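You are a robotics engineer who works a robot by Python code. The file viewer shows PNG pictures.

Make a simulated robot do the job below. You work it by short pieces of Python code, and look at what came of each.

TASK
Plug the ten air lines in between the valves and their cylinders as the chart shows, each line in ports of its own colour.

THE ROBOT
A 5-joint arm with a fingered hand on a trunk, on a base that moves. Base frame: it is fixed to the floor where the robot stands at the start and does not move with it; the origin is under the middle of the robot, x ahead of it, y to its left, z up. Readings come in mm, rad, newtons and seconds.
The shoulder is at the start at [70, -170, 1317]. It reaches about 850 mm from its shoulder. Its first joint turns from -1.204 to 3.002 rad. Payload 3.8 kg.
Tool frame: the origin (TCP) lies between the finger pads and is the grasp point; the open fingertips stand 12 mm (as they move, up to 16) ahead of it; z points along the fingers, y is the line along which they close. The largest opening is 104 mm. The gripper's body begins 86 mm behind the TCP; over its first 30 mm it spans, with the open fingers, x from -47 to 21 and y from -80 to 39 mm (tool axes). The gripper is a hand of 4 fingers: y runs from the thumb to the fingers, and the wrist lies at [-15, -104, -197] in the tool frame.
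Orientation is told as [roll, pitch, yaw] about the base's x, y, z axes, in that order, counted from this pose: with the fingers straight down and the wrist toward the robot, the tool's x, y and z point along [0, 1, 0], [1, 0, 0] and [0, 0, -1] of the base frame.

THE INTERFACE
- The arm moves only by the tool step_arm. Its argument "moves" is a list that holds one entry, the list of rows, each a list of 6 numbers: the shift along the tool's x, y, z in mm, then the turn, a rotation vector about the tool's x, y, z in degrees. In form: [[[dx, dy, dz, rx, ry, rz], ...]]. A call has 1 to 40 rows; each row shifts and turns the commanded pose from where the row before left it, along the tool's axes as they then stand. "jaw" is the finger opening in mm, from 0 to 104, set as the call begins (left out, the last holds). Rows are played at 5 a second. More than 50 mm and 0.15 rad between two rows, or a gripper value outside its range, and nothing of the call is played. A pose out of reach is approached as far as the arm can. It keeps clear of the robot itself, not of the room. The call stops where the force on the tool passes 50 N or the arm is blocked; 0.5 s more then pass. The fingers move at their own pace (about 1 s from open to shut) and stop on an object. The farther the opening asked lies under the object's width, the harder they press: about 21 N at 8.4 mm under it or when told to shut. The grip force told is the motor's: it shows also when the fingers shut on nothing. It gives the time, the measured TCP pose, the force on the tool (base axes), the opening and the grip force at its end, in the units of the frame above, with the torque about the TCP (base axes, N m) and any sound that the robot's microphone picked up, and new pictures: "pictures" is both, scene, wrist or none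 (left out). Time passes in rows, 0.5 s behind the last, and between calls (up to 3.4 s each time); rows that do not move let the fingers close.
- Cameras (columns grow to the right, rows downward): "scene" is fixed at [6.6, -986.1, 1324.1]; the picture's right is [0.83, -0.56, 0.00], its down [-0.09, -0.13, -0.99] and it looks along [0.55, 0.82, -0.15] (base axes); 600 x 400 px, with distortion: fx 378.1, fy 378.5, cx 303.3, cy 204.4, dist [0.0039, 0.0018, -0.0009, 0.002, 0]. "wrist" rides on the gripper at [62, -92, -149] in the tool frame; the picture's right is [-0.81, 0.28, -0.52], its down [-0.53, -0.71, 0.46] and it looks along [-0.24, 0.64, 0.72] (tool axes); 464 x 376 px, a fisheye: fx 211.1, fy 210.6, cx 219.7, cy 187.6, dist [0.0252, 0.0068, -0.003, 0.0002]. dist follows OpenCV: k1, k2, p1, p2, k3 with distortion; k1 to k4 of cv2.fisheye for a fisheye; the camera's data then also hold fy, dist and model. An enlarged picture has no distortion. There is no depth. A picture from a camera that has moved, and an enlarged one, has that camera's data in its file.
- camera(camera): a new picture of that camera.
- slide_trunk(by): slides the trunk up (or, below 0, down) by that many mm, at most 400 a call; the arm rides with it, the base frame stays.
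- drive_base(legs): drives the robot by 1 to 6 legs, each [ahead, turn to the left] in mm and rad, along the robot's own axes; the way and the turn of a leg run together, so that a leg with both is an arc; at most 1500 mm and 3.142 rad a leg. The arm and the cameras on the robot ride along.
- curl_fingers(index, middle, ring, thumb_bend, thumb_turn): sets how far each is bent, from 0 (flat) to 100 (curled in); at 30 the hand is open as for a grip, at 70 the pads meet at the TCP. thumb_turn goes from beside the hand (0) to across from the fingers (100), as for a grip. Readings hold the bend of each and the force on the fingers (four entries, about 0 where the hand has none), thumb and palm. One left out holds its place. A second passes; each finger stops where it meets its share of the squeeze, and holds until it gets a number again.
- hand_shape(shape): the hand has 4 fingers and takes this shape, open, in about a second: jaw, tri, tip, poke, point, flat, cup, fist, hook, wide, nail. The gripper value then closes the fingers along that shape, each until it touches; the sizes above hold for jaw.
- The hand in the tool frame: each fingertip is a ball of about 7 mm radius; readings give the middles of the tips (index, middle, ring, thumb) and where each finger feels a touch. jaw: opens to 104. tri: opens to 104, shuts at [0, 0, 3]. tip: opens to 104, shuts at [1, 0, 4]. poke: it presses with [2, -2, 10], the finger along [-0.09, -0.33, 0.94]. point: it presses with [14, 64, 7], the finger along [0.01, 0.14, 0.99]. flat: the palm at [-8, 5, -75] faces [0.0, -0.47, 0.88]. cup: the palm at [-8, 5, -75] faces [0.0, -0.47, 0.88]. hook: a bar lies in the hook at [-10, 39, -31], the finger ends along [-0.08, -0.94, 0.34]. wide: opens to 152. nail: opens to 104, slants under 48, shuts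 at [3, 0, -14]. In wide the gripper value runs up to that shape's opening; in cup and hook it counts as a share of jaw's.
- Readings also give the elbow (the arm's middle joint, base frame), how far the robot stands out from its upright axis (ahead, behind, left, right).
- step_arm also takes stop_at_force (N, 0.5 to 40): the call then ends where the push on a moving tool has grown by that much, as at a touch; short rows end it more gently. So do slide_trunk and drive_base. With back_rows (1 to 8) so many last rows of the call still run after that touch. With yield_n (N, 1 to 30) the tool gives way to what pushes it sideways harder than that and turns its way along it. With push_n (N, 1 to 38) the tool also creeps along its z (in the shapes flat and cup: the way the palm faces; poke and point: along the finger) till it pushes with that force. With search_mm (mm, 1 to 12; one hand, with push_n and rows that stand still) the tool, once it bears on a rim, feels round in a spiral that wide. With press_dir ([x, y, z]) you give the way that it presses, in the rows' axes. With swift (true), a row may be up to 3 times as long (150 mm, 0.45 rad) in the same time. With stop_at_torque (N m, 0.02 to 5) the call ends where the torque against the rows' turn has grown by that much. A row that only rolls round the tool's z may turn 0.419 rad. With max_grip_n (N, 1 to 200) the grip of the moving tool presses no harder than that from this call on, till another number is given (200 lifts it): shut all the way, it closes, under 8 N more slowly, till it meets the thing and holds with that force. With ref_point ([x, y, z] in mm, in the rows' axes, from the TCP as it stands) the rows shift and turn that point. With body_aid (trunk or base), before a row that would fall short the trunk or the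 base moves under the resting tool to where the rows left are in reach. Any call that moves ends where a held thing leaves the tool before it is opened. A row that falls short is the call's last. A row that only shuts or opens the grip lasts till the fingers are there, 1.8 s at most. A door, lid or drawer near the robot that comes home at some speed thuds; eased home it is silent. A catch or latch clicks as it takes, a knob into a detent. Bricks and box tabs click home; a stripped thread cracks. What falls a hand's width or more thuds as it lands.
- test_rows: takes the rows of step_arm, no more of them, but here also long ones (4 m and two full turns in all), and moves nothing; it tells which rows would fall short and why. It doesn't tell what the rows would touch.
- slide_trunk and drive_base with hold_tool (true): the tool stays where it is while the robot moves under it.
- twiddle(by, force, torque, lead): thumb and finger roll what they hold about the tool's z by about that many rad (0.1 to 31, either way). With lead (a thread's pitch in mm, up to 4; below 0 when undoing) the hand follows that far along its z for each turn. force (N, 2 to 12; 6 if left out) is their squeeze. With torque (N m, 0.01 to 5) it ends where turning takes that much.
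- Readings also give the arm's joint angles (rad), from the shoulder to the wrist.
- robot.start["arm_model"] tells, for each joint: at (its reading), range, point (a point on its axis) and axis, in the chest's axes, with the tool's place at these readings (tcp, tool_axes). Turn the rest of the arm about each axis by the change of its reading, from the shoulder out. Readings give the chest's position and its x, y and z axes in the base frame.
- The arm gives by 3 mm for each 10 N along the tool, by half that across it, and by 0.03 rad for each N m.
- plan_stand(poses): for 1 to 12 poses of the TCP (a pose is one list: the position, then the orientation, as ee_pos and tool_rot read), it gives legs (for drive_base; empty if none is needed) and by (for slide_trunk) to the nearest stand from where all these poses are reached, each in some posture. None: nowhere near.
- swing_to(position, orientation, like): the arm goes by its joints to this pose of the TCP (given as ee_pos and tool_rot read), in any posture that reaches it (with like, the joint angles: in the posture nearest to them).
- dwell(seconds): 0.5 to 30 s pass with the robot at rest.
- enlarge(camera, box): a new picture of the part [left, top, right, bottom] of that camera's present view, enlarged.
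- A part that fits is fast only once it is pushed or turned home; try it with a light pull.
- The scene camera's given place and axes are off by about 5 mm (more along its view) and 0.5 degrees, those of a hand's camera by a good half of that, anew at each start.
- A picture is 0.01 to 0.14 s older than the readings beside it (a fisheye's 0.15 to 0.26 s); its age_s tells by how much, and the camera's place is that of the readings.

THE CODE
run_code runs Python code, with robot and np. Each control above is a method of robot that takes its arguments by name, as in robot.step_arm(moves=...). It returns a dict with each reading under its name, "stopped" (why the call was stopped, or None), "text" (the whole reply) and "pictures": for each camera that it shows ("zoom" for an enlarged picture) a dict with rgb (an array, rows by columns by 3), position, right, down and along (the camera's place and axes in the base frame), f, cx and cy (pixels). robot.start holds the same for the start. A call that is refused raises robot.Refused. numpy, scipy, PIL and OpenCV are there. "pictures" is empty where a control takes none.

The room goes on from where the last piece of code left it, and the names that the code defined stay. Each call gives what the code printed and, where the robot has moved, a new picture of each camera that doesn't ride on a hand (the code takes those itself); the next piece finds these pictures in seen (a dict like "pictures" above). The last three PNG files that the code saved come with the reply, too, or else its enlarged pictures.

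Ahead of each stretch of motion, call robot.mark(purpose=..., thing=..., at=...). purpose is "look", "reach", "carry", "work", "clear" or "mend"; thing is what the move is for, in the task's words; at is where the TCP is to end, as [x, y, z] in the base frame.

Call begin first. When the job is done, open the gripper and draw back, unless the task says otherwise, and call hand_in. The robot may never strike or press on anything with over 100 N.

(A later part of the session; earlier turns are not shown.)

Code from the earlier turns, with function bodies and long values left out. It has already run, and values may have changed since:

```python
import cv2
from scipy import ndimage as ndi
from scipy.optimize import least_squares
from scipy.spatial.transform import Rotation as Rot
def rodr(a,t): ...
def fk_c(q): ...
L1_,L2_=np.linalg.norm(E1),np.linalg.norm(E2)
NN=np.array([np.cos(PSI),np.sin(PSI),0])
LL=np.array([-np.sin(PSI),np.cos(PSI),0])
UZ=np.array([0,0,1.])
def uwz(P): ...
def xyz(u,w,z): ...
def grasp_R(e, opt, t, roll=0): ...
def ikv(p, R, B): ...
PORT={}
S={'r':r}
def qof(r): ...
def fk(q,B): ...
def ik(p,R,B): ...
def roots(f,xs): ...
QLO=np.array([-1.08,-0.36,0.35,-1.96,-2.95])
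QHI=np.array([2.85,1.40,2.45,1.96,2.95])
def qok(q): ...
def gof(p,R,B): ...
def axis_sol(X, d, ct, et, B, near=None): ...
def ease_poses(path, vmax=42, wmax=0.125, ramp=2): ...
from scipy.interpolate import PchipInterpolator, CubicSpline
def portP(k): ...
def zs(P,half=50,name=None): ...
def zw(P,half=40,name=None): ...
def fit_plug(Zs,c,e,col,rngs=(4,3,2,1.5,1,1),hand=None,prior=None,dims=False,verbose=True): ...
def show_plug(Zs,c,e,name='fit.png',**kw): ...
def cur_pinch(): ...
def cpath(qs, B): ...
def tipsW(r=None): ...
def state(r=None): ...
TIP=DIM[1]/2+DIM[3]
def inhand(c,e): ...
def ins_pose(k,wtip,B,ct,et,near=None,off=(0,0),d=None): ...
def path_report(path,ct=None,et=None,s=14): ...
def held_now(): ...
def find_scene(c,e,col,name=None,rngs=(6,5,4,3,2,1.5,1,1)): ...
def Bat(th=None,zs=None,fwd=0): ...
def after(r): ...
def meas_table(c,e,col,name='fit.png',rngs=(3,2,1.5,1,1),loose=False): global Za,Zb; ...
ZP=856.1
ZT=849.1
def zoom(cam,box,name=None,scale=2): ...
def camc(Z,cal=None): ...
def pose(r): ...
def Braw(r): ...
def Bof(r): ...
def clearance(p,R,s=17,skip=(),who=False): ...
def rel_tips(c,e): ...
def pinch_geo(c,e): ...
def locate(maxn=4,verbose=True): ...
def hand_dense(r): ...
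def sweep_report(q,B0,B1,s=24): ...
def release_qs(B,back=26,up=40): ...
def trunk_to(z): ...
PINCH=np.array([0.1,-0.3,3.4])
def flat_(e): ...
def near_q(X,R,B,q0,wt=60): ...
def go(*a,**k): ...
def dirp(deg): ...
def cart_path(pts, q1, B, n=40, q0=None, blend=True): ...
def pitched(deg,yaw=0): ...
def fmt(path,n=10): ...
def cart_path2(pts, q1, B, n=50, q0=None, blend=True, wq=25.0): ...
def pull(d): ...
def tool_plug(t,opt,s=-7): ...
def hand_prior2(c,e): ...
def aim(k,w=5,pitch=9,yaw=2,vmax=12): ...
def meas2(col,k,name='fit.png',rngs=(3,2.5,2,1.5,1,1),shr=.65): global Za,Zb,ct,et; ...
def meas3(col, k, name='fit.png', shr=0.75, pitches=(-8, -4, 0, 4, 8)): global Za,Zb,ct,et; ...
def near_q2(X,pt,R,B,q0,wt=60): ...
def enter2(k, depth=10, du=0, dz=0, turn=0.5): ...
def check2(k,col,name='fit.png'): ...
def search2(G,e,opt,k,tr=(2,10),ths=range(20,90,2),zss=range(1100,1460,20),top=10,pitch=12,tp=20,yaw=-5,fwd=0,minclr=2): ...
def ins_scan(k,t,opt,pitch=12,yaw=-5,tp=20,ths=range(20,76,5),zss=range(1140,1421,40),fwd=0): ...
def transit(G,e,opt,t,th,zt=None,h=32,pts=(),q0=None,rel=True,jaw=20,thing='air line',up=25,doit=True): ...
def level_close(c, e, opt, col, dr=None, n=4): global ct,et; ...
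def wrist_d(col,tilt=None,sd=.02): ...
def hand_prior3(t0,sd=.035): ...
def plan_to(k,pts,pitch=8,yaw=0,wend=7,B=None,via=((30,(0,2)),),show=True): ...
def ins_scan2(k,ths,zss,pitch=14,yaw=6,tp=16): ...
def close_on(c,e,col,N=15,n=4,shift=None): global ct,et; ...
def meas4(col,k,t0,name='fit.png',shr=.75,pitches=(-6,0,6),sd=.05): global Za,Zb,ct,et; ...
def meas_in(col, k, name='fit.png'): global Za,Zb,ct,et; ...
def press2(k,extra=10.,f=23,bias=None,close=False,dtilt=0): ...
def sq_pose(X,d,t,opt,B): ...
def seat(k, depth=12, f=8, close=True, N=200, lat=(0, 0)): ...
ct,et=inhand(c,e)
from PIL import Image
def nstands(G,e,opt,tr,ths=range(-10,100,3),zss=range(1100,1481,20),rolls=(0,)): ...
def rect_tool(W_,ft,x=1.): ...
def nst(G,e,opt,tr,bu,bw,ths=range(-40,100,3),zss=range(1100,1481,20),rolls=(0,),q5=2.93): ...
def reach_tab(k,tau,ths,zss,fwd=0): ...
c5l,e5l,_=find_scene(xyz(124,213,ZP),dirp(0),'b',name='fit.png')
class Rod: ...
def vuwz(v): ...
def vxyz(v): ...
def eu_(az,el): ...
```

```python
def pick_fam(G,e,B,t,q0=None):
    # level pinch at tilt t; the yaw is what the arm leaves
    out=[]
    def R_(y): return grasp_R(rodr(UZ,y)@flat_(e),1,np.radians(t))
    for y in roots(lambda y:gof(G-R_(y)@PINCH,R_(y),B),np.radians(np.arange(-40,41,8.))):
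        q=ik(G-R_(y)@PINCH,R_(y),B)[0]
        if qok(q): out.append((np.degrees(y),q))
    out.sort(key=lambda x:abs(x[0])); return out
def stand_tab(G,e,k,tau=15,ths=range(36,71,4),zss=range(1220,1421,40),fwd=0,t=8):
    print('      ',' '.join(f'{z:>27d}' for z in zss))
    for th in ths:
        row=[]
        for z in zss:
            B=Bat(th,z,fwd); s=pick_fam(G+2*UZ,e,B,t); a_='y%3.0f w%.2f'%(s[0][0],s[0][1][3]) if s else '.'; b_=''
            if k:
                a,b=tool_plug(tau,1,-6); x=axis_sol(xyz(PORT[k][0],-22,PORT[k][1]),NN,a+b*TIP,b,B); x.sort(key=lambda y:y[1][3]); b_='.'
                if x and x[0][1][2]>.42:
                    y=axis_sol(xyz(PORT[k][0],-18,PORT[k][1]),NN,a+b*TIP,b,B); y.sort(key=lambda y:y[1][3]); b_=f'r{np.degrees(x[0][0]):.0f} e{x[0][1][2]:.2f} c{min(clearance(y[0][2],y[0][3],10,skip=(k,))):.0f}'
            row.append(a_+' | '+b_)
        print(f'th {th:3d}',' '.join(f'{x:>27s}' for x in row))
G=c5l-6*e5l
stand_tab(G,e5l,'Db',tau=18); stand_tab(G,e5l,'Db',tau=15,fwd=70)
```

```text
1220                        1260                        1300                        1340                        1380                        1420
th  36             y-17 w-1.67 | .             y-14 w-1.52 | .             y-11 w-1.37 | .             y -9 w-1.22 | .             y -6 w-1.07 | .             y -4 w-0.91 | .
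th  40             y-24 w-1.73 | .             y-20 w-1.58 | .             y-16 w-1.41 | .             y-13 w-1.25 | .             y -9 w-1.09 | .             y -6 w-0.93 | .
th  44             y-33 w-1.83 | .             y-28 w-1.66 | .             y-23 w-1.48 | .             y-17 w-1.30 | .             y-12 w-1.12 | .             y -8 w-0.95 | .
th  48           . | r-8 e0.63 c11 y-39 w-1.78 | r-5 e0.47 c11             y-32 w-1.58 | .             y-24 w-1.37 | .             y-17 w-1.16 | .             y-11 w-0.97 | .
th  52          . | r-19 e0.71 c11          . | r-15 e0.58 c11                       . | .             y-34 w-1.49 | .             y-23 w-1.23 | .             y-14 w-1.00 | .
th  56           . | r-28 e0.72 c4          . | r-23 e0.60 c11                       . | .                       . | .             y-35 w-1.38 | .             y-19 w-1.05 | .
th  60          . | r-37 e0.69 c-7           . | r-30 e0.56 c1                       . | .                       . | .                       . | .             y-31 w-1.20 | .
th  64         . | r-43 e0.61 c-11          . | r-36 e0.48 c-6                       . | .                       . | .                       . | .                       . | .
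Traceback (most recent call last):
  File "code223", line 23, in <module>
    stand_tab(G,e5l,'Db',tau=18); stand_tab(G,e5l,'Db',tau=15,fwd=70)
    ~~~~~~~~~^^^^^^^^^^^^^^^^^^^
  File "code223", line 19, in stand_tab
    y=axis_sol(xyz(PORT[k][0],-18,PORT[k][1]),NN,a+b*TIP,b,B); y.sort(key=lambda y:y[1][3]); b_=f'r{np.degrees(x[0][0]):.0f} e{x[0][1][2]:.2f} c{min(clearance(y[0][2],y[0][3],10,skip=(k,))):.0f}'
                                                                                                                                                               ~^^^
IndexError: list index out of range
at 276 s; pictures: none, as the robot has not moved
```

```python
def Buw(bu,bw,th,z): b=xyz(bu,bw,0); return np.array([b[0],b[1],np.radians(th),z])
def ins_ok(k,B,tau):
    a,b=tool_plug(tau,1,-6); x=axis_sol(xyz(PORT[k][0],-22,PORT[k][1]),NN,a+b*TIP,b,B); x.sort(key=lambda y:y[1][3])
    y=axis_sol(xyz(PORT[k][0],-18,PORT[k][1]),NN,a+b*TIP,b,B); y.sort(key=lambda y:y[1][3])
    a,b=tool_plug(8,1,-6); z=axis_sol(xyz(PORT[k][0],35,PORT[k][1]),pitched(14,-6),a+b*TIP,b,B); z.sort(key=lambda y:y[1][3])
    if not x or not y or not z or x[0][1][2]<.42: return '.'
    return f'r{np.degrees(x[0][0]):.0f} e{x[0][1][2]:.1f} w{z[0][1][3]:.1f} c{min(clearance(y[0][2],y[0][3],10,skip=(k,))):.0f}'
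def stand_tab(G,e,k,bu,bw,tau=15,ths=range(30,71,5),zss=range(1260,1461,40),t=8):
    print(k,(bu,bw),' '.join(f'{z:>25d}' for z in zss))
    for th in ths:
        row=[]
        for z in zss:
            B=Buw(bu,bw,th,z); s=pick_fam(G+2*UZ,e,B,t); row.append(('y%3.0f'%s[0][0] if s else '.')+'|'+(ins_ok(k,B,tau) if k else ''))
        print(f'th {th:3d}',' '.join(f'{x:>25s}' for x in row))
stand_tab(G,e5l,'Db',160,750); stand_tab(G,e5l,'Db',100,750,ths=range(30,61,5))
stand_tab(xyz(241,45,ZP),dirp(0),'Cb',160,750,ths=range(35,66,5)); stand_tab(xyz(250,320,ZP),dirp(30),'Ab',160,750,ths=range(45,86,10))
```

```text
Db (160, 750)                      1260                      1300                      1340                      1380                      1420                      1460
th  30    y -7|r0 e1.0 w-1.7 c11    y -5|r1 e0.9 w-1.6 c11    y -3|r2 e0.8 w-1.5 c11    y -1|r5 e0.5 w-1.4 c11                    y  0|.                    y  2|.
th  35   y-13|r-8 e1.0 w-1.7 c11   y -9|r-7 e1.0 w-1.7 c11   y -6|r-5 e0.9 w-1.5 c11   y -3|r-2 e0.7 w-1.4 c11                    y -1|.                    y  1|.
th  40  y-20|r-17 e1.1 w-1.8 c11  y-14|r-15 e1.0 w-1.7 c11  y -9|r-12 e0.9 w-1.6 c11   y -5|r-8 e0.8 w-1.5 c11   y -2|r-3 e0.5 w-1.3 c11                    y  1|.
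th  45   y-30|r-27 e1.1 w-1.8 c5  y-21|r-23 e1.0 w-1.7 c11  y-13|r-19 e0.9 w-1.6 c11  y -7|r-15 e0.8 w-1.5 c11  y -2|r-10 e0.5 w-1.4 c11                    y  1|.
th  50    .|r-36 e1.1 w-1.9 c-10  y-35|r-31 e1.0 w-1.8 c-7   y-20|r-27 e0.9 w-1.7 c6  y -8|r-21 e0.8 w-1.5 c11  y -1|r-15 e0.5 w-1.4 c11                    y  3|.
th  55    .|r-45 e1.0 w-1.9 c-11    .|r-39 e1.0 w-1.8 c-10 y 26|r-34 e0.9 w-1.7 c-10   y-10|r-28 e0.7 w-1.5 c3                    y  2|.                    y  6|.
th  60                       .|.     .|r-46 e0.9 w-1.8 c-9 y -1|r-40 e0.8 w-1.7 c-10  y-37|r-33 e0.6 w-1.5 c-9                    y 16|.                    y 14|.
th  65                       .|.                       .|. y-10|r-45 e0.7 w-1.6 c-13                    y-16|.                       .|.                    y 28|.
th  70                       .|.                       .|.                       .|.                    y-17|.                    y-30|.                       .|.
Db (100, 750)                      1260                      1300                      1340                      1380                      1420                      1460
th  30    y  5|r3 e1.1 w-1.8 c11    y  6|r4 e1.0 w-1.7 c11    y  7|r5 e0.9 w-1.6 c11    y  8|r6 e0.8 w-1.5 c11    y  9|r9 e0.6 w-1.4 c11                    y  9|.
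th  35   y  0|r-4 e1.2 w-1.9 c11   y  2|r-3 e1.1 w-1.8 c11   y  4|r-2 e1.0 w-1.7 c11    y  6|r0 e0.9 w-1.5 c11    y  7|r3 e0.7 w-1.4 c11                    y  8|.
th  40  y -5|r-12 e1.2 w-1.9 c11  y -1|r-11 e1.1 w-1.8 c11   y  1|r-9 e1.0 w-1.7 c11   y  4|r-6 e0.9 w-1.6 c11   y  6|r-3 e0.8 w-1.4 c11    y  8|r2 e0.5 w-1.3 c11
th  45  y-11|r-22 e1.2 w-1.9 c11  y -6|r-19 e1.2 w-1.8 c11  y -2|r-16 e1.1 w-1.7 c11  y  2|r-13 e0.9 w-1.6 c11   y  5|r-9 e0.8 w-1.5 c11   y  8|r-4 e0.5 w-1.3 c11
th  50                    y-20|.   y-12|r-27 e1.2 w-1.9 c4  y -5|r-23 e1.1 w-1.8 c11  y  0|r-19 e0.9 w-1.7 c11  y  5|r-15 e0.8 w-1.5 c11   y  8|r-9 e0.5 w-1.4 c11
th  55                    y-35|. y-23|r-36 e1.1 w-1.9 c-10  y-11|r-31 e1.0 w-1.8 c-5   y -1|r-26 e0.9 w-1.7 c8  y  5|r-21 e0.7 w-1.5 c11  y  9|r-15 e0.5 w-1.4 c11
th  60                       .|.    .|r-44 e1.0 w-1.9 c-14 y-23|r-38 e1.0 w-1.8 c-10  y -2|r-32 e0.8 w-1.7 c-8   y  8|r-26 e0.7 w-1.5 c7                    y 12|.
Cb (160, 750)                      1260                      1300                      1340                      1380                      1420                      1460
th  35   y -1|r-2 e1.2 w-1.9 c11   y  0|r-1 e1.1 w-1.8 c11    y  1|r0 e1.1 w-1.7 c11    y  2|r2 e0.9 w-1.6 c11    y  3|r4 e0.8 w-1.5 c11       .|r8 e0.5 w-1.3 c11
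th  40  y -6|r-10 e1.3 w-1.9 c11   y -4|r-8 e1.2 w-1.8 c11   y -3|r-7 e1.1 w-1.7 c11   y -1|r-4 e1.0 w-1.6 c11   y  0|r-2 e0.8 w-1.5 c11    y  2|r2 e0.6 w-1.3 c11
th  45                    y-12|.  y -9|r-16 e1.2 w-1.9 c11  y -7|r-14 e1.1 w-1.8 c11  y -5|r-11 e1.0 w-1.7 c11   y -3|r-7 e0.9 w-1.5 c11   y -1|r-3 e0.7 w-1.4 c11
th  50                    y-19|.  y-16|r-25 e1.2 w-1.9 c-5   y-13|r-21 e1.1 w-1.8 c5  y-10|r-18 e1.0 w-1.7 c11  y -7|r-14 e0.9 w-1.6 c11   y -4|r-9 e0.7 w-1.4 c11
th  55                    y-29|.                    y-25|. y-20|r-29 e1.1 w-1.9 c-16  y-15|r-24 e1.0 w-1.7 c-3  y-11|r-20 e0.8 w-1.6 c10  y -7|r-14 e0.6 w-1.4 c11
th  60                       .|.                    y-37|. y-30|r-36 e1.0 w-1.9 c-22 y-23|r-31 e0.9 w-1.8 c-22  y-17|r-25 e0.8 w-1.6 c-6                    y-11|.
th  65                       .|.                       .|.    .|r-43 e0.9 w-1.9 c-21 y-37|r-37 e0.8 w-1.8 c-22 y-26|r-31 e0.7 w-1.6 c-22                    y-17|.
Ab (160, 750)                      1260                      1300                      1340                      1380                      1420                      1460
th  45                    y-13|.   y-12|r29 e1.1 w-1.9 c11   y-11|r29 e1.1 w-1.8 c11   y-10|r29 e1.0 w-1.7 c11   y -9|r30 e0.9 w-1.5 c11   y -8|r30 e0.7 w-1.4 c11
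th  55                    y-19|.                    y-14|.   y-11|r19 e1.1 w-1.9 c11   y -9|r20 e1.0 w-1.8 c11   y -7|r20 e0.9 w-1.7 c11   y -6|r22 e0.8 w-1.5 c11
th  65                    y -2|.                    y -9|.     y -3|r8 e1.1 w0.0 c11    y -1|r9 e1.0 w-2.0 c11   y  0|r10 e0.9 w-1.8 c11   y  1|r12 e0.8 w-1.7 c11
th  75                       .|.                       .|.                       .|.                    y 39|.   y 21|r-2 e0.8 w-1.9 c11    y 15|r1 e0.7 w-1.8 c11
th  85                       .|.                       .|.                       .|.                       .|.                       .|.   y 38|r-9 e0.5 w-1.8 c11
at 276 s; pictures: none, as the robot has not moved
```

```python
W_=robot.start['pictures']['wrist']
def back(W_,uv,z):
    n=cv2.fisheye.undistortPoints(np.array([[uv]],float),np.array([[211.1,0,219.7],[0,210.6,187.6],[0,0,1]]),np.array([0.0252,0.0068,-0.003,0.0002]))[0,0]
    d=W_['right']*n[0]+W_['down']*n[1]+W_['along']; return W_['position']+d*(z-W_['position'][2])/d[2]
for z in (30,100,200,300):
    print(z,[np.round(back(W_,(x/4,120+y/4),z)[:2]).tolist() for x,y in ((0,492),(60,535),(105,572),(130,610),(142,655))])
print('right leg foot',uwz(back(W_,(440/4,120+595/4),0)),'left leg foot',uwz(back(W_,(28/4,120+360/4),0)))
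Zs_=zoom('scene',[170,260,250,400]); o,M=camc(Zs_)
Image.fromarray((255*(W_['rgb'][220:320,0:80]/255.)**.5).astype(np.uint8)).resize((640,800),Image.BICUBIC).save('b.png')
# table's front left leg: ray through its right edge just under the top
Sc=robot.camera(camera='scene')['pictures']['scene']
for px_ in ((194,297),(207,300),(214,300)):
    d=Sc['right']*(px_[0]-303.3)/378.1+Sc['down']*(px_[1]-204.4)/378.5+Sc['along']; print([np.round(uwz(Sc['position']+d*t)).tolist() for t in (1250,1300,1350,1400)])
```

```text
30 [[239.0, 201.0], [251.0, 61.0], [249.0, -43.0], [223.0, -114.0], [172.0, -170.0]]
100 [[243.0, 166.0], [254.0, 33.0], [253.0, -66.0], [228.0, -135.0], [180.0, -188.0]]
200 [[249.0, 117.0], [260.0, -7.0], [259.0, -100.0], [235.0, -164.0], [190.0, -214.0]]
300 [[255.0, 68.0], [265.0, -47.0], [264.0, -134.0], [242.0, -193.0], [200.0, -239.0]]
right leg foot [-456.41  376.34    0.  ] left leg foot [436.51 368.99   0.  ]
[[320.0, 463.0, 831.0], [365.0, 444.0, 811.0], [411.0, 424.0, 791.0], [457.0, 404.0, 772.0]]
[[291.0, 432.0, 821.0], [335.0, 411.0, 801.0], [380.0, 390.0, 781.0], [424.0, 369.0, 761.0]]
[[276.0, 414.0, 821.0], [320.0, 392.0, 801.0], [363.0, 371.0, 781.0], [407.0, 349.0, 761.0]]
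at 276 s; pictures: b.png
```

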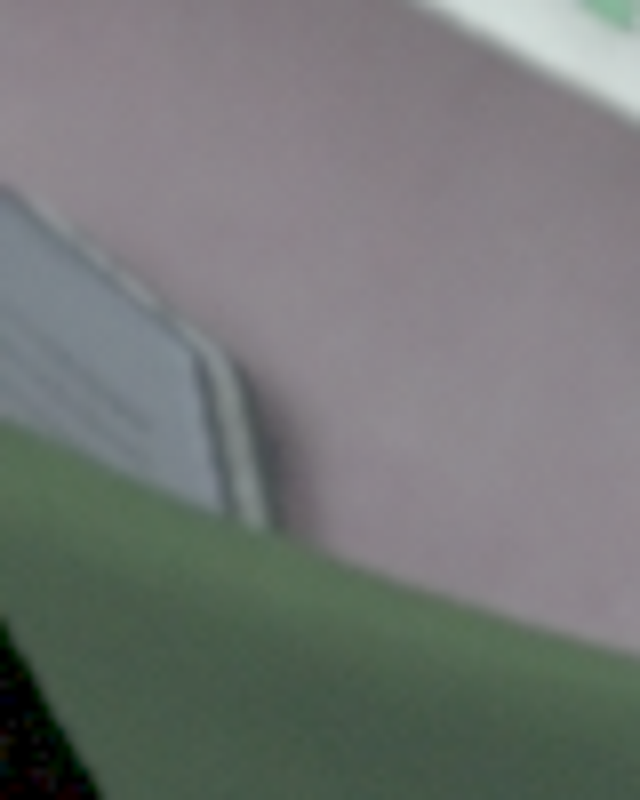

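```python
print(uwz(np.r_[Bof(S['r'])[:2],0]),np.degrees(Bof(S['r'])[2]),np.degrees(np.arctan2(NN[1],NN[0])))
stand_tab(G,e5l,'Db',175,742,ths=range(18,39,4),zss=(1300,1340,1380))
stand_tab(xyz(110,232,ZP),dirp(5),'3b',175,742,ths=range(22,55,6),zss=(1300,1340,1380))
```

```text
[140.79 827.42   0.  ] 36.68197567980409 6.268989289850008
Db (175, 742)                      1300                      1340                      1380
th  18                    y  1|.                    y  1|.                    y  1|.
th  22   y -2|r10 e0.7 w-1.6 c11                    y -1|.                    y -0|.
th  26    y -5|r4 e0.8 w-1.6 c11    y -3|r6 e0.7 w-1.5 c11                    y -2|.
th  30   y -8|r-1 e0.9 w-1.6 c11    y -5|r0 e0.8 w-1.5 c11    y -3|r3 e0.6 w-1.4 c11
th  34   y-11|r-8 e1.0 w-1.6 c11   y -7|r-5 e0.9 w-1.5 c11   y -4|r-2 e0.7 w-1.4 c11
th  38  y-15|r-14 e1.0 w-1.7 c11  y-10|r-11 e0.9 w-1.6 c11   y -6|r-8 e0.8 w-1.4 c11
3b (175, 742)                      1300                      1340                      1380
th  22   y-10|r25 e1.1 w-1.8 c11   y -9|r25 e1.0 w-1.7 c11   y -8|r26 e0.9 w-1.6 c11
th  28   y-14|r20 e1.2 w-1.9 c11   y-12|r20 e1.1 w-1.7 c11   y-10|r20 e1.0 w-1.6 c11
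th  34   y-18|r13 e1.3 w-1.9 c11   y-15|r14 e1.2 w-1.8 c11   y-12|r15 e1.1 w-1.7 c11
th  40                    y-24|.    y-18|r7 e1.2 w-1.9 c11    y-13|r9 e1.2 w-1.7 c11
th  46                    y-32|.    y-21|r0 e1.3 w-1.9 c11    y-13|r2 e1.2 w-1.8 c11
th  52      .|r-10 e1.4 w1.0 c11    y 14|r-8 e1.3 w0.7 c11   y -7|r-6 e1.2 w-1.9 c11
at 276 s; pictures: none, as the robot has not moved
```

```python
def Blegs(legs,B=None):
    B=(Bof(S['r']) if B is None else B).copy()
    for f,t in legs:
        ch=f if abs(t)<1e-6 else f*np.sin(t/2)/(t/2); B[0]+=ch*np.cos(B[2]+t/2); B[1]+=ch*np.sin(B[2]+t/2); B[2]+=t
    return B
def pick_q(G,e,B,t=10,ymax=5,tmax=15):
    # level pinch; tilt near t, giving up to tmax to keep the yaw error small
    best_=None
    for tt in np.arange(4,tmax+.1,1):
        for y,q in pick_fam(G,e,B,tt)[:1]:
            c_=((tt-t)/3)**2+(y/ymax)**2
            if best_ is None or c_<best_[0]: best_=(c_,tt,y,q)
    return best_[1:]
def transit2(G,e,legs=(),zt=None,h=32,pts=(),rel=True,jaw=20,thing='air line',up=25,doit=True,t=10):
    B0=Bof(S['r']); Br=Braw(S['r']); dz=0 if zt is None else zt-Br[3]; B1=Blegs(legs); B1[3]+=dz; P_=[xyz(*x) for x in pts]
    tt,y,qp=pick_q(G+2*UZ,e,B1,t); qh=near_q(G+h*UZ,fk(qp,B1)[1],B1,qp); print('   pick t',tt,'yaw',round(y,1),qp,'base',np.round(uwz(np.r_[B1[:2],0])[:2]),round(np.degrees(B1[2]),1))
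    path=[]; qs=qof(S['r']); Bm=B0.copy()
    if rel: qr=release_qs(B0,up=up); path=cpath(qr,B0); qs=qr[-1]; fmt(path,3); path_report(path,s=jaw)
    if dz>8: Bm[3]+=dz
    path2=cart_path2(P_,qh,Bm,q0=qs,blend=not rel and dz<=8); fmt(path2,6); path_report(path2,s=jaw); sweep_report(qh,Bm,B1); print('   Q',cart_path2.Q.min(0),cart_path2.Q.max(0))
    if not doit: return
    if rel: robot.mark(purpose='clear',thing='plug of the air line',at=[float(x) for x in path[-1][0]])
    else: robot.mark(purpose='reach',thing=thing,at=[float(x) for x in G])
    if dz>8:
        if rel: go([pose(S['r'])]+ease_poses(path,vmax=30),jaw=jaw,max_grip_n=200)
        robot.mark(purpose='reach',thing=thing,at=[float(x) for x in G]); trunk_to(zt)
        B=Bof(S['r']); B1=Blegs(legs); tt,y,qp=pick_q(G+2*UZ,e,B1,t); qh=near_q(G+h*UZ,fk(qp,B1)[1],B1,qp); go(ease_poses(cart_path2(P_,qh,B),vmax=60,wmax=.2),swift=True,jaw=jaw)
    else:
        go([pose(S['r'])]*(1 if rel else 0)+ease_poses(path+path2,vmax=55,wmax=.2,ramp=3),swift=True,jaw=jaw,max_grip_n=200)
        robot.mark(purpose='reach',thing=thing,at=[float(x) for x in G])
    if len(legs): after(robot.drive_base(legs=[[float(a),float(b)] for a,b in legs]))
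    if dz<-8: trunk_to(zt)
    locate()
transit2(G,e5l,legs=[(92,-.15)],pts=[(90,190,950)],doit=False)
```

```text
pick t 7.0 yaw -6.4 [-0.04  0.3   2.02 -1.39  0.71] base [181. 745.] 28.1
    [[1, 17, 907], [-6, 28, 927], [-11, 41, 948], [-13, 56, 968]]
min clr wall 10 table 55 plugs 1
    [[-13, 56, 968], [20, 95, 966], [51, 134, 961], [79, 173, 954], [104, 211, 943], [127, 249, 921], [148, 286, 892], [150, 290, 888]]
min clr wall 48 table 47 plugs 51
sweep clr [172.  47.  99.] from [150. 290. 892.] to [110. 212. 892.]
   Q [-0.    0.31  1.22 -1.82  0.71] [ 0.65  0.59  2.1  -1.5   2.01]
at 276 s; pictures: none, as the robot has not moved
```

```python
transit2(G,e5l,legs=[(92,-.15)],pts=[(90,190,950)],thing='blue air line, valve 3 to clamp D',jaw=20)
c,e=meas_table(c5l,e5l,'b'); print(uwz(cur_pinch()),uwz(np.r_[Bof(S['r'])[:2],0]))
print(pick_q(c-6*e+2*UZ,e,Bof(S['r'])))
```

```text
pick t 7.0 yaw -6.4 [-0.04  0.3   2.02 -1.39  0.71] base [181. 745.] 28.1
    [[1, 17, 907], [-6, 28, 927], [-11, 41, 948], [-13, 56, 968]]
min clr wall 10 table 55 plugs 1
    [[-13, 56, 968], [20, 95, 966], [51, 134, 961], [79, 173, 954], [104, 211, 943], [127, 249, 921], [148, 286, 892], [150, 290, 888]]
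min clr wall 48 table 47 plugs 51
sweep clr [172.  47.  99.] from [150. 290. 892.] to [110. 212. 892.]
   Q [-0.    0.31  1.22 -1.82  0.71] [ 0.65  0.59  2.1  -1.5   2.01]
t 281.1 stop: None uwz [151.85 292.03 891.56] F(u,w,z) [-0.32 -0.17  0.7 ] w 20.4 gf 0.0 q [-0.    0.31  2.1  -1.5   0.7 ] zs 1300.6 {}
   err(u,w,z) [1.88 1.89 0.05] deg [0.02 0.25 0.09] 14 rows
t 282.6 stop: None uwz [111.93 217.92 890.88] F(u,w,z) [-0.98  0.21  0.5 ] w 20.4 gf 0.0 q [-0.    0.31  2.1  -1.5   0.7 ] zs 1300.0 {}
   B [103.48, 33.043, 0.49, 1296.737]
   locate ['Bb', '1b', '1g', 'Bg'] corr(u,w,z) [-2.57  0.44  2.61] res 0.11 read- [ 1.9  2.2 -0.7] fk- [2.9 2.8 0.6]
  fit c [645.28  26.22 855.91] uwz [116.23 211.65 855.91] e(u,w,z) [0.999, -0.038, -0.0] n [71, 55] med 0.1 sd [0.09 0.11 0.11 0.25 0.27]
[109.71 218.66 890.13] [179.42 750.01   0.  ]
(np.float64(6.0), np.float64(-6.922099517692532), array([-0.02,  0.29,  2.  , -1.39,  0.67]))
at 283 s; pictures: scene, fit.png
```

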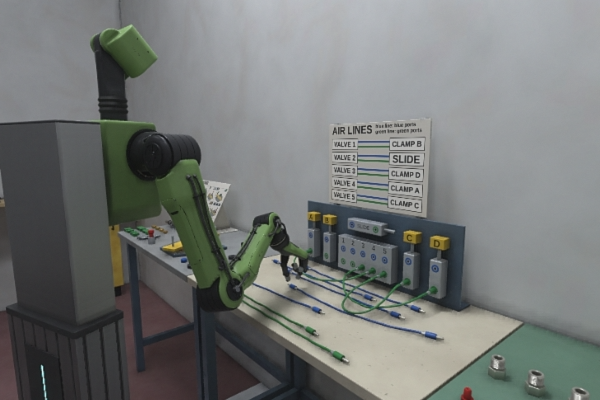

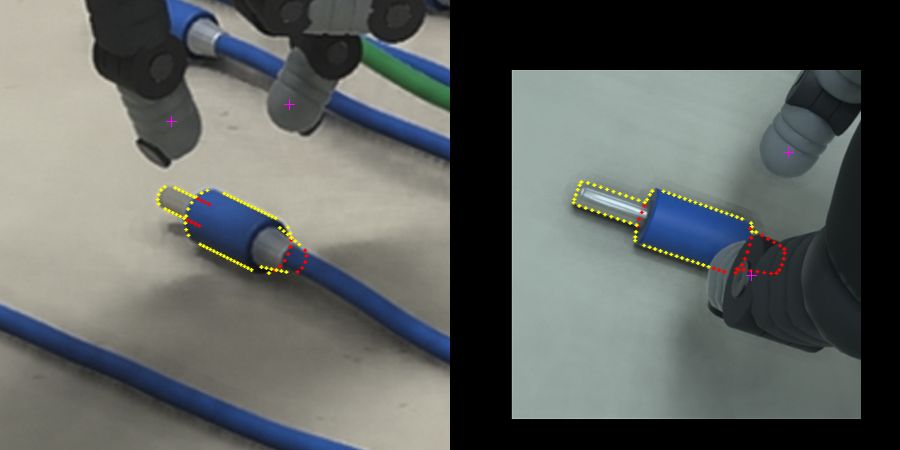

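```python
def pick_fam(G,e,B,t,roll=None):
    out=[]; ro=np.radians(PROLL if roll is None else roll)
    def R_(y): return grasp_R(rodr(UZ,y)@flat_(e),1,np.radians(t),ro)
    for y in roots(lambda y:gof(G-R_(y)@PINCH,R_(y),B),np.radians(np.arange(-40,41,8.))):
        q=ik(G-R_(y)@PINCH,R_(y),B)[0]
        if qok(q): out.append((np.degrees(y),q))
    out.sort(key=lambda x:abs(x[0])); return out
B=Bof(S['r'])
for ro in (-3,0,3):
    y,q=pick_fam(c-6*e+2*UZ,e,B,8,ro)[0]; print(ro,round(y,1),'index minus thumb height',(fk(q,B)[1]@np.array([0,23,1.6]))[2])
```

```text
-3 -6.4 index minus thumb height -0.3745660517897247
0 -9.5 index minus thumb height -1.5800626178034527
3 -13.0 index minus thumb height -2.781201188526866
at 283 s; pictures: none, as the robot has not moved
```

```python
PROLL=-3.
def descend2(c,e,back=6,z0=6,z1=-2,f=1.8,jaw=20,t=9,side=0,**kw):
    B=Bof(S['r']); G=c-back*e+side*np.cross(UZ,e); Pa=cur_pinch(); h=(Pa-G)[2]; tt,y,qp=pick_q(G+2*UZ,e,B,t,**kw); q=qp; qs=[]; Rp=fk(qp,B)[1]
    ft=np.array(S['r']['fingertips'])[[0,3]].mean(0); pt=np.array([PINCH[0],ft[1]*.5,PINCH[2]])
    for z in np.arange(z0,z1-.01,-.7): q=near_q2(G+z*UZ,pt,Rp,B,q); qs.append(q)
    print('   t',tt,'yaw',round(y,1),qp)
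    pts=[G+UZ*min(h*.6,16)] if h>14 else []
    ps=ease_poses(cart_path(pts,qs[0],B),vmax=5.2,wmax=.06,ramp=0) if h-z0>2 else []
    if len(ps)>26: ps=ps[::-2][::-1]
    r=go(ps+[fk(q,B) for q in qs[1:]],stop_at_force=f,jaw=jaw); state(); locate(); print('   tips',rel_tips(c,e).round(1).tolist()); return r
r=descend2(c,e)
c,e=meas_table(c,e,'b'); print(rel_tips(c,e).round(1).tolist())
```

```text
t 7.0 yaw -5.2 [-0.06  0.3   2.01 -1.31  0.67]
t 285.5 stop: stopped in row 12: the force on the tool changed by as much as was asked; the commanded pose now lies on the row's line, as far along as the tool got uwz [111.76 212.29 860.89] F(u,w,z) [-0.1   0.01  0.4 ] w 21.2 gf 0.0 q [-0.06  0.3   2.02 -1.31  0.67] zs 1300.8 {}
   err(u,w,z) [2.02 0.18 3.32] deg [ 0.   -0.05 -0.1 ] 17 rows
   tips [0.6, 16.5, 4.4] [0.6, -17.5, 2.7] ff [0.0, 0.0, 0.0, 0.0, 0.4, 0.0] bend [62.0, 93.0, 95.0, 63.0, 100.0] touch [None, None, None, [-6.4, -20.7, 11.7]] T [0.01, 0.0, -0.02]
   locate ['1g', 'Bg', '1b', 'Bb'] corr(u,w,z) [-0.96 -0.84  0.93] res 0.09 read- [0.7 2.4 1.8] fk- [-0.4  1.6  1.9]
   tips [[-6.0, -17.0, 2.4], [-3.1, 16.9, 2.4]]
  fit c [644.36  26.54 856.25] uwz [116.64 212.53 856.25] e(u,w,z) [1.0, -0.026, 0.011] n [39, 62] med 0.1 sd [0.12 0.1  0.13 0.37 0.43]
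[[-6.5, -17.8, 2.2], [-3.2, 16.1, 2.1]]
at 286 s; pictures: scene, fit.png
```

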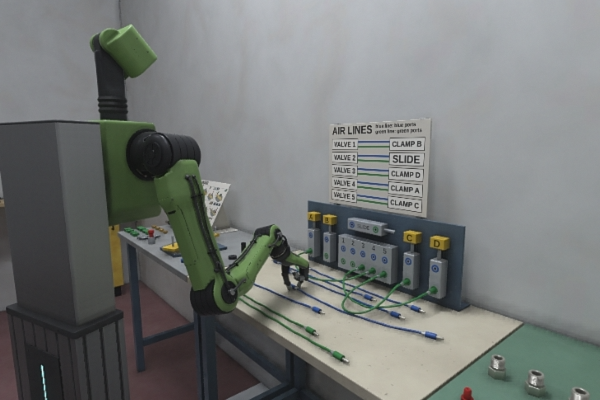

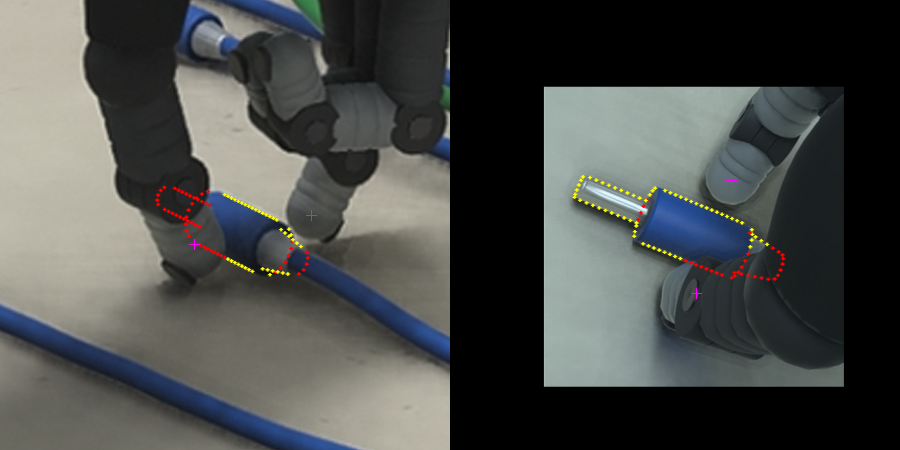

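```python
c,e=close_on(c,e,'b',N=16)
```

```text
t 288.0 stop: None uwz [111.46 212.28 861.16] F(u,w,z) [ 0.85 -0.5   2.6 ] w 9.7 gf 16.2 q [-0.06  0.3   2.02 -1.31  0.67] zs 1300.9 {}
   err(u,w,z) [ 0.8   0.67 -0.62] deg [ 0.04 -0.14  0.03] 4 rows
   tips [2.4, 11.5, 4.9] [3.5, -11.0, 3.3] ff [14.7, 0.1, 0.1, 0.1, 14.4, 0.0] bend [67.0, 100.0, 100.0, 67.0, 100.0] touch [[2.7, 8.0, 4.6], None, None, [3.0, -5.6, 3.6]] T [0.01, -0.01, 0.01]
   locate ['1g', 'Bg', '1b', 'Bb'] corr(u,w,z) [-1.11 -0.78  0.89] res 0.11 read- [0.7 2.6 1.8] fk- [-0.4  1.9  1.7]
  fit c [646.44  29.62 856.21] uwz [119.48 210.12 856.21] e(u,w,z) [0.997, 0.023, 0.078] n [26, 46] med 0.07 sd [0.21 0.12 0.2  0.6  0.72]
   s,y,d [-5.8  0.6  2.6] et [ 0.99 -0.15  0.04] [[-7.9, -10.3, 2.5], [-3.6, 11.9, 2.7]]
at 288 s; pictures: scene, fit.png
```

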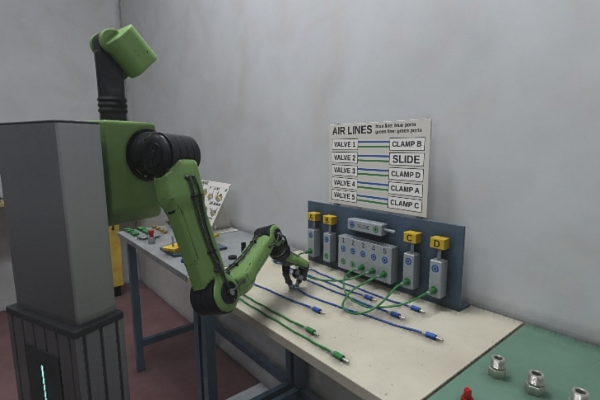

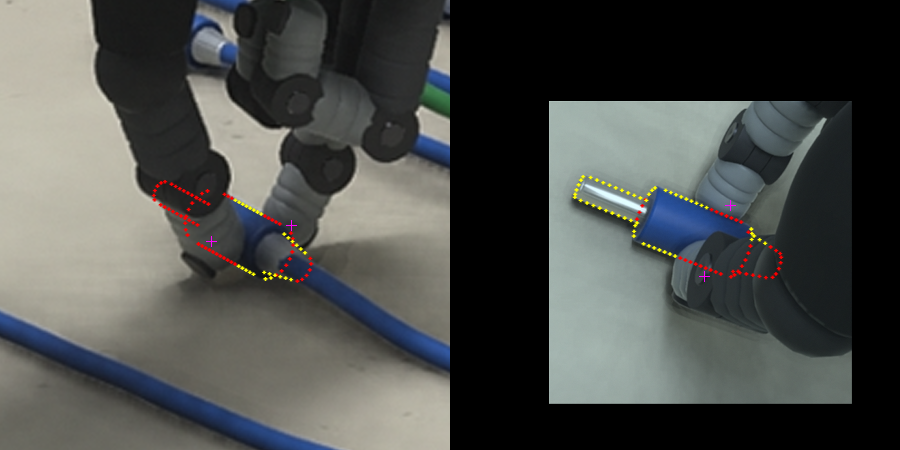

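```python
def elbow_wrist(q,B):
    J=fk_c(q)[2]; Rb=rodr(UZ,B[2]); o=np.array([B[0],B[1],B[3]]); return [o+Rb@np.array(j) for j in J]
def seg_d(P,a,b):
    t=np.clip((P-a)@(b-a)/((b-a)@(b-a)),0,1); return np.linalg.norm(P-a-np.outer(t,b-a),axis=1).min()
def plan_dir(wps,q1=None,B=None,n=70,wd=40.,q0=None,blend=True):
    # wps: (u,w,z,az,el) of the plug's centre; starts at the present pose, may end at posture q1
    B=Bof(S['r']) if B is None else B; q0=qof(S['r']) if q0 is None else q0; p,R=fk(q0,B); X=[uwz(p+R@ct)]; E=[vuwz(R@et)]
    for w in wps: X.append(np.array(w[:3],float)); E.append(eu_(*w[3:5]))
    if q1 is not None: p,R=fk(q1,B); X.append(uwz(p+R@ct)); E.append(vuwz(R@et))
    X=np.array(X); E=np.array(E); d=np.r_[0,np.cumsum(np.linalg.norm(np.diff(X,axis=0),axis=1)+120*np.linalg.norm(np.diff(E,axis=0),axis=1))]; d/=d[-1]
    fx=PchipInterpolator(d,X); fe=PchipInterpolator(d,E); ss=np.linspace(0,1,n); Q=np.zeros((n,5)); q=q0
    tg=[(xyz(*fx(s)),vxyz(fe(s)/np.linalg.norm(fe(s)))) for s in ss]
    def sol(i,qr,wq):
        def res(q): p2,R2=fk(q,B); return np.r_[(p2+R2@ct-tg[i][0])*.7,wd*(R2@et-tg[i][1]),wq*(q-qr)]
        return least_squares(res,np.clip(qr,QLO+1e-3,QHI-1e-3),bounds=(QLO,QHI)).x
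    for i in range(n): q=sol(i,q,12); Q[i]=q
    Q[0]=q0
    if q1 is not None:
        print('   end mismatch',np.round(q1-Q[-1],2)); Q+=np.outer(np.clip((ss-.75)/.25,0,1)**2,q1-Q[-1])
    for _ in range(3):
        Qs=ndi.gaussian_filter1d(Q,2,axis=0,mode='nearest')
        for i in range(1,n-1): Q[i]=sol(i,Qs[i] if 3<i<n-4 else (Q[i-1]+Q[i+1])/2,60)
    plan_dir.Q=Q; out=[fk(q,B) for q in Q]
    if blend:
        pm,Rm=pose(S['r']); dp=pm-out[0][0]; dR=Rot.from_matrix(Rm@out[0][1].T).as_rotvec()
        out=[(a+dp*(1-i/(n-1)),Rot.from_rotvec(dR*(1-i/(n-1))).as_matrix()@b) for i,(a,b) in enumerate(out)]
    return out
import copy
def sim(path,rod,B=None,show=10,sub=2,draw=None):
    B=Bof(S['r']) if B is None else B; ro=copy.deepcopy(rod); Q=plan_dir.Q; mx=np.zeros(2); arm=999; shapes=[]
    for i,(p,R) in enumerate(path):
        c_,e_=uwz(p+R@ct),vuwz(R@et); c0,e0=ro.x[0].copy(),(ro.x[0]-ro.x[1])/24
        for f in np.linspace(0,1,sub+1)[1:]: ee=e0+(e_-e0)*f; m=ro.step(c0+(c_-c0)*f,ee/np.linalg.norm(ee),it=14)
        m=R.T@vxyz(m)/1000; mx=np.maximum(mx,abs(m[1:])); J=[uwz(j) for j in elbow_wrist(Q[i],B)]; arm=min(arm,seg_d(ro.x,J[2],J[3])-55,seg_d(ro.x,J[1],J[2])-60); shapes.append(ro.x.copy())
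        if i%(len(path)//show)==0 or i==len(path)-1: print('  ',np.round(c_).astype(int).tolist(),'az,el',int(np.degrees(np.arctan2(e_[1],e_[0]))),int(np.degrees(np.arcsin(e_[2]))),'M(y,z)',np.round(m[1:]).astype(int).tolist(),'far',ro.far(),'q',np.round(Q[i],2).tolist(),'elbow z',int(J[2][2]))
    print('   max M',mx.round(),'hose-arm',round(arm)); path_report(path,ct,et); sim.shapes=shapes; return ro
print([np.round(uwz(j)) for j in elbow_wrist(qof(S['r']),Bof(S['r']))],uwz(np.array(S['r']['elbow'])))
et=np.array([.985,-.14,.09]); et/=np.linalg.norm(et)
rod5=Rod([uwz(c),(0,219,852),(-125,218,852),(-250,195,852),(-355,155,856)],EI=3.5e6)
for _ in range(3): rod5.step(uwz(c),vuwz(e))
B=Bof(S['r']); q1=ins_pose('Db',8,B,ct,et,d=pitched(15,-6)); print(np.degrees(q1[0]),q1[1])
wps=[(135,220,905,5,22),(165,235,1010,5,42),(185,240,1160,0,62),(180,232,1300,-25,72),(150,215,1365,-80,72),(50,175,1315,-125,66),(-100,130,1185,-130,50),(-220,92,1060,-118,33),(-262,62,985,-103,20)]
path=plan_dir(wps,q1[1]); ro=sim(path,rod5,show=14)
```

```text
[array([ 113.,  647., 1299.]), array([  49.,  621., 1299.]), array([-42., 573., 974.]), array([  86.,  330., 1050.]), array([  87.,  295., 1008.])] [-39.75 574.13 976.5 ]
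0.11579810881833487 [ 0.59  0.82  1.02 -1.56  1.85]
   end mismatch [ 0.03 -0.   -0.03 -0.   -0.03]
   [119, 210, 856] az,el 0 1 M(y,z) [-5, 3] far ([-354, 156, 856], -161) q [-0.06, 0.3, 2.02, -1.31, 0.67] elbow z 974
   [138, 221, 913] az,el 2 21 M(y,z) [3, -1] far ([-331, 163, 856], -169) q [-0.29, 0.43, 2.18, -0.86, 1.08] elbow z 995
   [160, 233, 989] az,el 4 38 M(y,z) [3, -2] far ([-282, 171, 856], -171) q [-0.35, 0.52, 2.32, -0.77, 1.42] elbow z 1012
   [174, 238, 1070] az,el 10 53 M(y,z) [1, -4] far ([-226, 179, 856], -171) q [-0.34, 0.7, 2.43, -0.72, 1.8] elbow z 1044
   [184, 238, 1155] az,el 21 66 M(y,z) [-1, -8] far ([-160, 187, 858], -173) q [-0.31, 1.15, 2.45, -0.53, 2.43] elbow z 1159
   [194, 228, 1246] az,el 30 77 M(y,z) [-2, -9] far ([-67, 195, 863], -175) q [-0.15, 1.4, 2.45, -0.47, 2.88] elbow z 1237
   [186, 214, 1333] az,el 85 77 M(y,z) [-8, -8] far ([80, 195, 868], 177) q [0.05, 1.33, 2.45, -0.52, 2.95] elbow z 1220
   [147, 176, 1359] az,el 115 78 M(y,z) [-6, -8] far ([156, 158, 879], -64) q [0.16, 1.2, 2.45, -0.77, 2.95] elbow z 1183
   [58, 126, 1314] az,el 177 81 M(y,z) [14, -5] far ([133, 145, 865], 22) q [0.19, 1.1, 2.45, -1.28, 2.95] elbow z 1153
   [-26, 133, 1255] az,el -148 66 M(y,z) [23, -2] far ([131, 151, 859], -11) q [0.37, 0.88, 2.45, -1.95, 2.84] elbow z 1108
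   [-88, 130, 1193] az,el -133 65 M(y,z) [19, 6] far ([131, 151, 856], -10) q [0.19, 1.0, 2.34, -1.96, 2.93] elbow z 1125
   [-155, 111, 1130] az,el -118 57 M(y,z) [9, 13] far ([132, 151, 856], -10) q [0.17, 1.0, 2.08, -1.96, 2.8] elbow z 1122
   [-214, 93, 1068] az,el -113 40 M(y,z) [-5, 18] far ([133, 151, 856], -10) q [0.3, 0.92, 1.73, -1.96, 2.51] elbow z 1112
   [-254, 72, 1004] az,el -107 23 M(y,z) [-25, 21] far ([133, 151, 856], -11) q [0.45, 0.87, 1.34, -1.82, 2.17] elbow z 1113
   [-267, 37, 963] az,el -95 15 M(y,z) [-39, 23] far ([127, 153, 856], -5) q [0.59, 0.82, 1.02, -1.56, 1.85] elbow z 1123
   max M [39. 23.] hose-arm 170
[[150, 210, 857], [177, 230, 973], [193, 243, 1113], [201, 233, 1257], [172, 210, 1390], [53, 126, 1345], [-71, 129, 1247], [-176, 91, 1143], [-257, 51, 1031]]
min clr wall 36 table 18 plugs 45 tip w min 8 z min 857
at 288 s; pictures: none, as the robot has not moved
```

```python
q1=ins_pose('3b',8,B,ct,et,d=pitched(14,6)); print(np.degrees(q1[0]),q1[1])
wps=[(122,212,895,-12,18),(85,175,950,-45,26),(25,95,968,-72,20),(4,58,955,-82,15)]
path=plan_dir(wps,q1[1]); ro=sim(path,rod5,show=8)
for _ in range(4): ro.step(np.array([0,37-6*(_+1),953.5]),eu_(-90,0))
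print(ro.far())
def stands(G,e,ths=range(-10,76,5),zss=range(1260,1481,40),t=8,bu=None,bw=None):
    b=uwz(np.r_[Bof(S['r'])[:2],0]); bu=b[0] if bu is None else bu; bw=b[1] if bw is None else bw
    print('      ',' '.join(f'{z:>22d}' for z in zss))
    for th in ths:
        row=[]
        for z in zss:
            s=pick_fam(G+2*UZ,e,Buw(bu,bw,th,z),t); row.append('y%3.0f e%.1f w%.2f r%.1f'%(s[0][0],*s[0][1][2:]) if s else '.')
        if any(x!='.' for x in row): print(f'th {th:3d}',' '.join(f'{x:>22s}' for x in row))
F_,d_=ro.far(); stands(xyz(F_[0],F_[1],ZP),dirp(d_))
```

```text
15.410759031858753 [ 0.59  0.48  1.39 -1.81  1.83]
   end mismatch [ 0. -0. -0. -0. -0.]
   [119, 210, 856] az,el 0 1 M(y,z) [-5, 3] far ([-354, 156, 856], -161) q [-0.06, 0.3, 2.02, -1.31, 0.67] elbow z 974
   [122, 212, 883] az,el -7 13 M(y,z) [8, 0] far ([-350, 158, 856], -164) q [-0.15, 0.36, 2.12, -1.21, 0.98] elbow z 980
   [120, 210, 907] az,el -17 20 M(y,z) [16, 2] far ([-345, 159, 856], -166) q [-0.14, 0.39, 2.18, -1.3, 1.2] elbow z 984
   [105, 196, 932] az,el -30 24 M(y,z) [16, 7] far ([-344, 159, 856], -167) q [-0.07, 0.42, 2.2, -1.46, 1.42] elbow z 988
   [86, 176, 949] az,el -43 25 M(y,z) [15, 10] far ([-345, 159, 856], -166) q [0.02, 0.45, 2.18, -1.61, 1.59] elbow z 994
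   [67, 153, 959] az,el -54 25 M(y,z) [13, 12] far ([-347, 158, 856], -163) q [0.12, 0.47, 2.11, -1.73, 1.69] elbow z 1002
   [44, 123, 966] az,el -64 22 M(y,z) [11, 14] far ([-350, 157, 856], -160) q [0.24, 0.48, 1.98, -1.82, 1.75] elbow z 1014
   [23, 92, 968] az,el -72 19 M(y,z) [12, 15] far ([-351, 157, 856], -157) q [0.38, 0.49, 1.8, -1.88, 1.79] elbow z 1031
   [6, 62, 957] az,el -81 15 M(y,z) [15, 14] far ([-353, 157, 856], -156) q [0.51, 0.48, 1.56, -1.88, 1.83] elbow z 1050
   [-3, 38, 946] az,el -83 14 M(y,z) [16, 13] far ([-353, 158, 856], -155) q [0.59, 0.48, 1.39, -1.81, 1.83] elbow z 1064
   max M [17. 15.] hose-arm 167
[[150, 210, 857], [152, 208, 890], [147, 201, 918], [129, 181, 944], [106, 157, 963], [83, 130, 972], [56, 97, 977], [32, 64, 978], [10, 33, 965]]
min clr wall 39 table 18 plugs 29 tip w min 8 z min 857
([-353, 158, 856], -164)
                         1260                   1300                   1340                   1380                   1420                   1460
th  30  y 34 e0.5 w-1.61 r2.0                      .                      .                      .                      .                      .
at 288 s; pictures: none, as the robot has not moved
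```

```python
def maxdir(u,w,bu,bw,ts=(4,8,12),ths=np.arange(-20,61,2.5),zss=np.arange(1260,1481,20.),roll=-3):
    b=xyz(bu,bw,0); ds=np.arange(-185,-84,2.5); best_=None
    for t in ts:
        Rs=np.array([grasp_R(dirp(d),1,np.radians(t),np.radians(roll)) for d in ds]); ps=xyz(u,w,ZP+2)-Rs@PINCH
        q,g,ok,ez=ikv(ps[None,None],Rs[None,None],(b[0],b[1],np.radians(ths)[:,None,None],zss[None,:,None])); ok=ok&(q[...,1]<1.38)&(q[...,0]>-1.05)&(abs(q[...,3])<1.93)&(q[...,2]>.42)&(q[...,4]<2.92)&(q[...,4]>0)
        m=(g[...,1:]*g[...,:-1]<=0)&ok[...,1:]&ok[...,:-1]&(abs(g[...,1:]-g[...,:-1])<.1)
        for i,j,l in zip(*np.nonzero(m)):
            if best_ is None or ds[l]<best_[0]: best_=(ds[l],ths[i],zss[j],t,np.round(q[i,j,l],2).tolist())
    return best_
for bu,bw in ((179,750),(185,690)):
    for u,w in ((-353,158),(-300,175),(-260,185),(-330,100),(-75,270),(-147,366),(-275,395),(-250,300)): print((bu,bw),(u,w),maxdir(u,w,bu,bw))
```

```text
(179, 750) (-353, 158) (np.float64(-135.0), np.float64(30.0), np.float64(1260.0), 12, [0.61, 0.89, 0.57, -1.63, 2.14])
(179, 750) (-300, 175) (np.float64(-155.0), np.float64(30.0), np.float64(1260.0), 12, [0.73, 0.82, 0.49, -1.84, 2.44])
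(179, 750) (-260, 185) (np.float64(-155.0), np.float64(30.0), np.float64(1320.0), 12, [0.66, 0.73, 0.48, -1.78, 2.54])
(179, 750) (-330, 100) (np.float64(-120.0), np.float64(35.0), np.float64(1260.0), 12, [0.63, 0.92, 0.49, -1.44, 1.97])
(179, 750) (-75, 270) (np.float64(-160.0), np.float64(22.5), np.float64(1440.0), 4, [0.51, 0.3, 0.69, -1.89, 2.85])
(179, 750) (-147, 366) (np.float64(-170.0), np.float64(10.0), np.float64(1460.0), 4, [0.37, 0.26, 0.87, -1.92, 2.87])
(179, 750) (-275, 395) (np.float64(-182.5), np.float64(0.0), np.float64(1420.0), 4, [0.59, 0.36, 0.59, -1.86, 2.79])
(179, 750) (-250, 300) (np.float64(-175.0), np.float64(12.5), np.float64(1380.0), 8, [0.65, 0.46, 0.55, -1.89, 2.79])
(185, 690) (-353, 158) (np.float64(-155.0), np.float64(25.0), np.float64(1260.0), 12, [0.66, 0.84, 0.57, -1.82, 2.37])
(185, 690) (-300, 175) (np.float64(-167.5), np.float64(22.5), np.float64(1300.0), 12, [0.73, 0.7, 0.48, -1.88, 2.62])
(185, 690) (-260, 185) (np.float64(-165.0), np.float64(22.5), np.float64(1360.0), 12, [0.64, 0.61, 0.49, -1.8, 2.69])
(185, 690) (-330, 100) (np.float64(-140.0), np.float64(30.0), np.float64(1260.0), 12, [0.65, 0.86, 0.55, -1.69, 2.22])
(185, 690) (-75, 270) (np.float64(-160.0), np.float64(20.0), np.float64(1480.0), 4, [0.35, 0.26, 0.83, -1.85, 2.88])
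(185, 690) (-147, 366) (np.float64(-170.0), np.float64(7.5), np.float64(1480.0), 4, [0.21, 0.25, 1.04, -1.92, 2.87])
(185, 690) (-275, 395) (np.float64(-185.0), np.float64(-5.0), np.float64(1440.0), 4, [0.46, 0.33, 0.76, -1.9, 2.8])
(185, 690) (-250, 300) (np.float64(-182.5), np.float64(2.5), np.float64(1400.0), 4, [0.65, 0.36, 0.57, -1.91, 2.82])
at 288 s; pictures: none, as the robot has not moved
```

```python
robot.mark(purpose='carry',thing='blue air line, plug for valve 3',at=[float(x) for x in portP('3b')-NN*18])
r=go(ease_poses(path[:40],vmax=36,wmax=.11,ramp=2)); state(); locate()
c,e=held_now(); Za=zs(c,14); Zb=zw(c+8*e,36); hd=hand_dense(S['r'])
c1,e1=fit_plug([Za,Zb],c,e,'b',hand=hd,rngs=(5,4,3,2,1.5,1,1)); print(inhand(c1,e1),np.round(pinch_geo(c1,e1),1)); show_plug([Za,Zb],c1,e1,name='fit.png',size=500,hand=hd,half_mm=45,extra=tipsW())
```

```text
t 291.1 stop: None uwz [ 62.88 166.16 956.29] F(u,w,z) [ 1.2  -0.94 -0.5 ] w 9.1 gf 15.7 q [ 0.1   0.47  2.12 -1.71  1.68] zs 1300.8 {}
   err(u,w,z) [-0.42  0.72 -2.96] deg [-0.05 -0.1  -0.03] 12 rows
   tips [1.5, 12.2, 4.5] [2.1, -9.8, 2.8] ff [13.6, 0.0, 0.1, 0.0, 13.3, 0.0] bend [66.0, 100.0, 100.0, 68.0, 100.0] touch [[0.6, 7.5, 5.2], None, None, [1.2, -4.7, 3.6]] T [-0.03, 0.0, 0.0]
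   locate ['Sb', '2b', '1b', '3b'] corr(u,w,z) [-0.71 -0.63  0.89] res 0.08 read- [0.5 0.4 2.3] fk- [-0.1  1.9  2.1]
  fit c [704.61 -16.86 953.78] uwz [ 66.92 157.38 953.78] e(u,w,z) [0.399, -0.814, 0.422] n [14, 48] med 0.06 sd [0.3  0.1  0.43 0.41 1.07]
(array([6.58, 0.81, 7.55]), array([1.  , 0.03, 0.07])) [-5.  -0.5  3.5]
at 291 s; pictures: scene, fit.png
```

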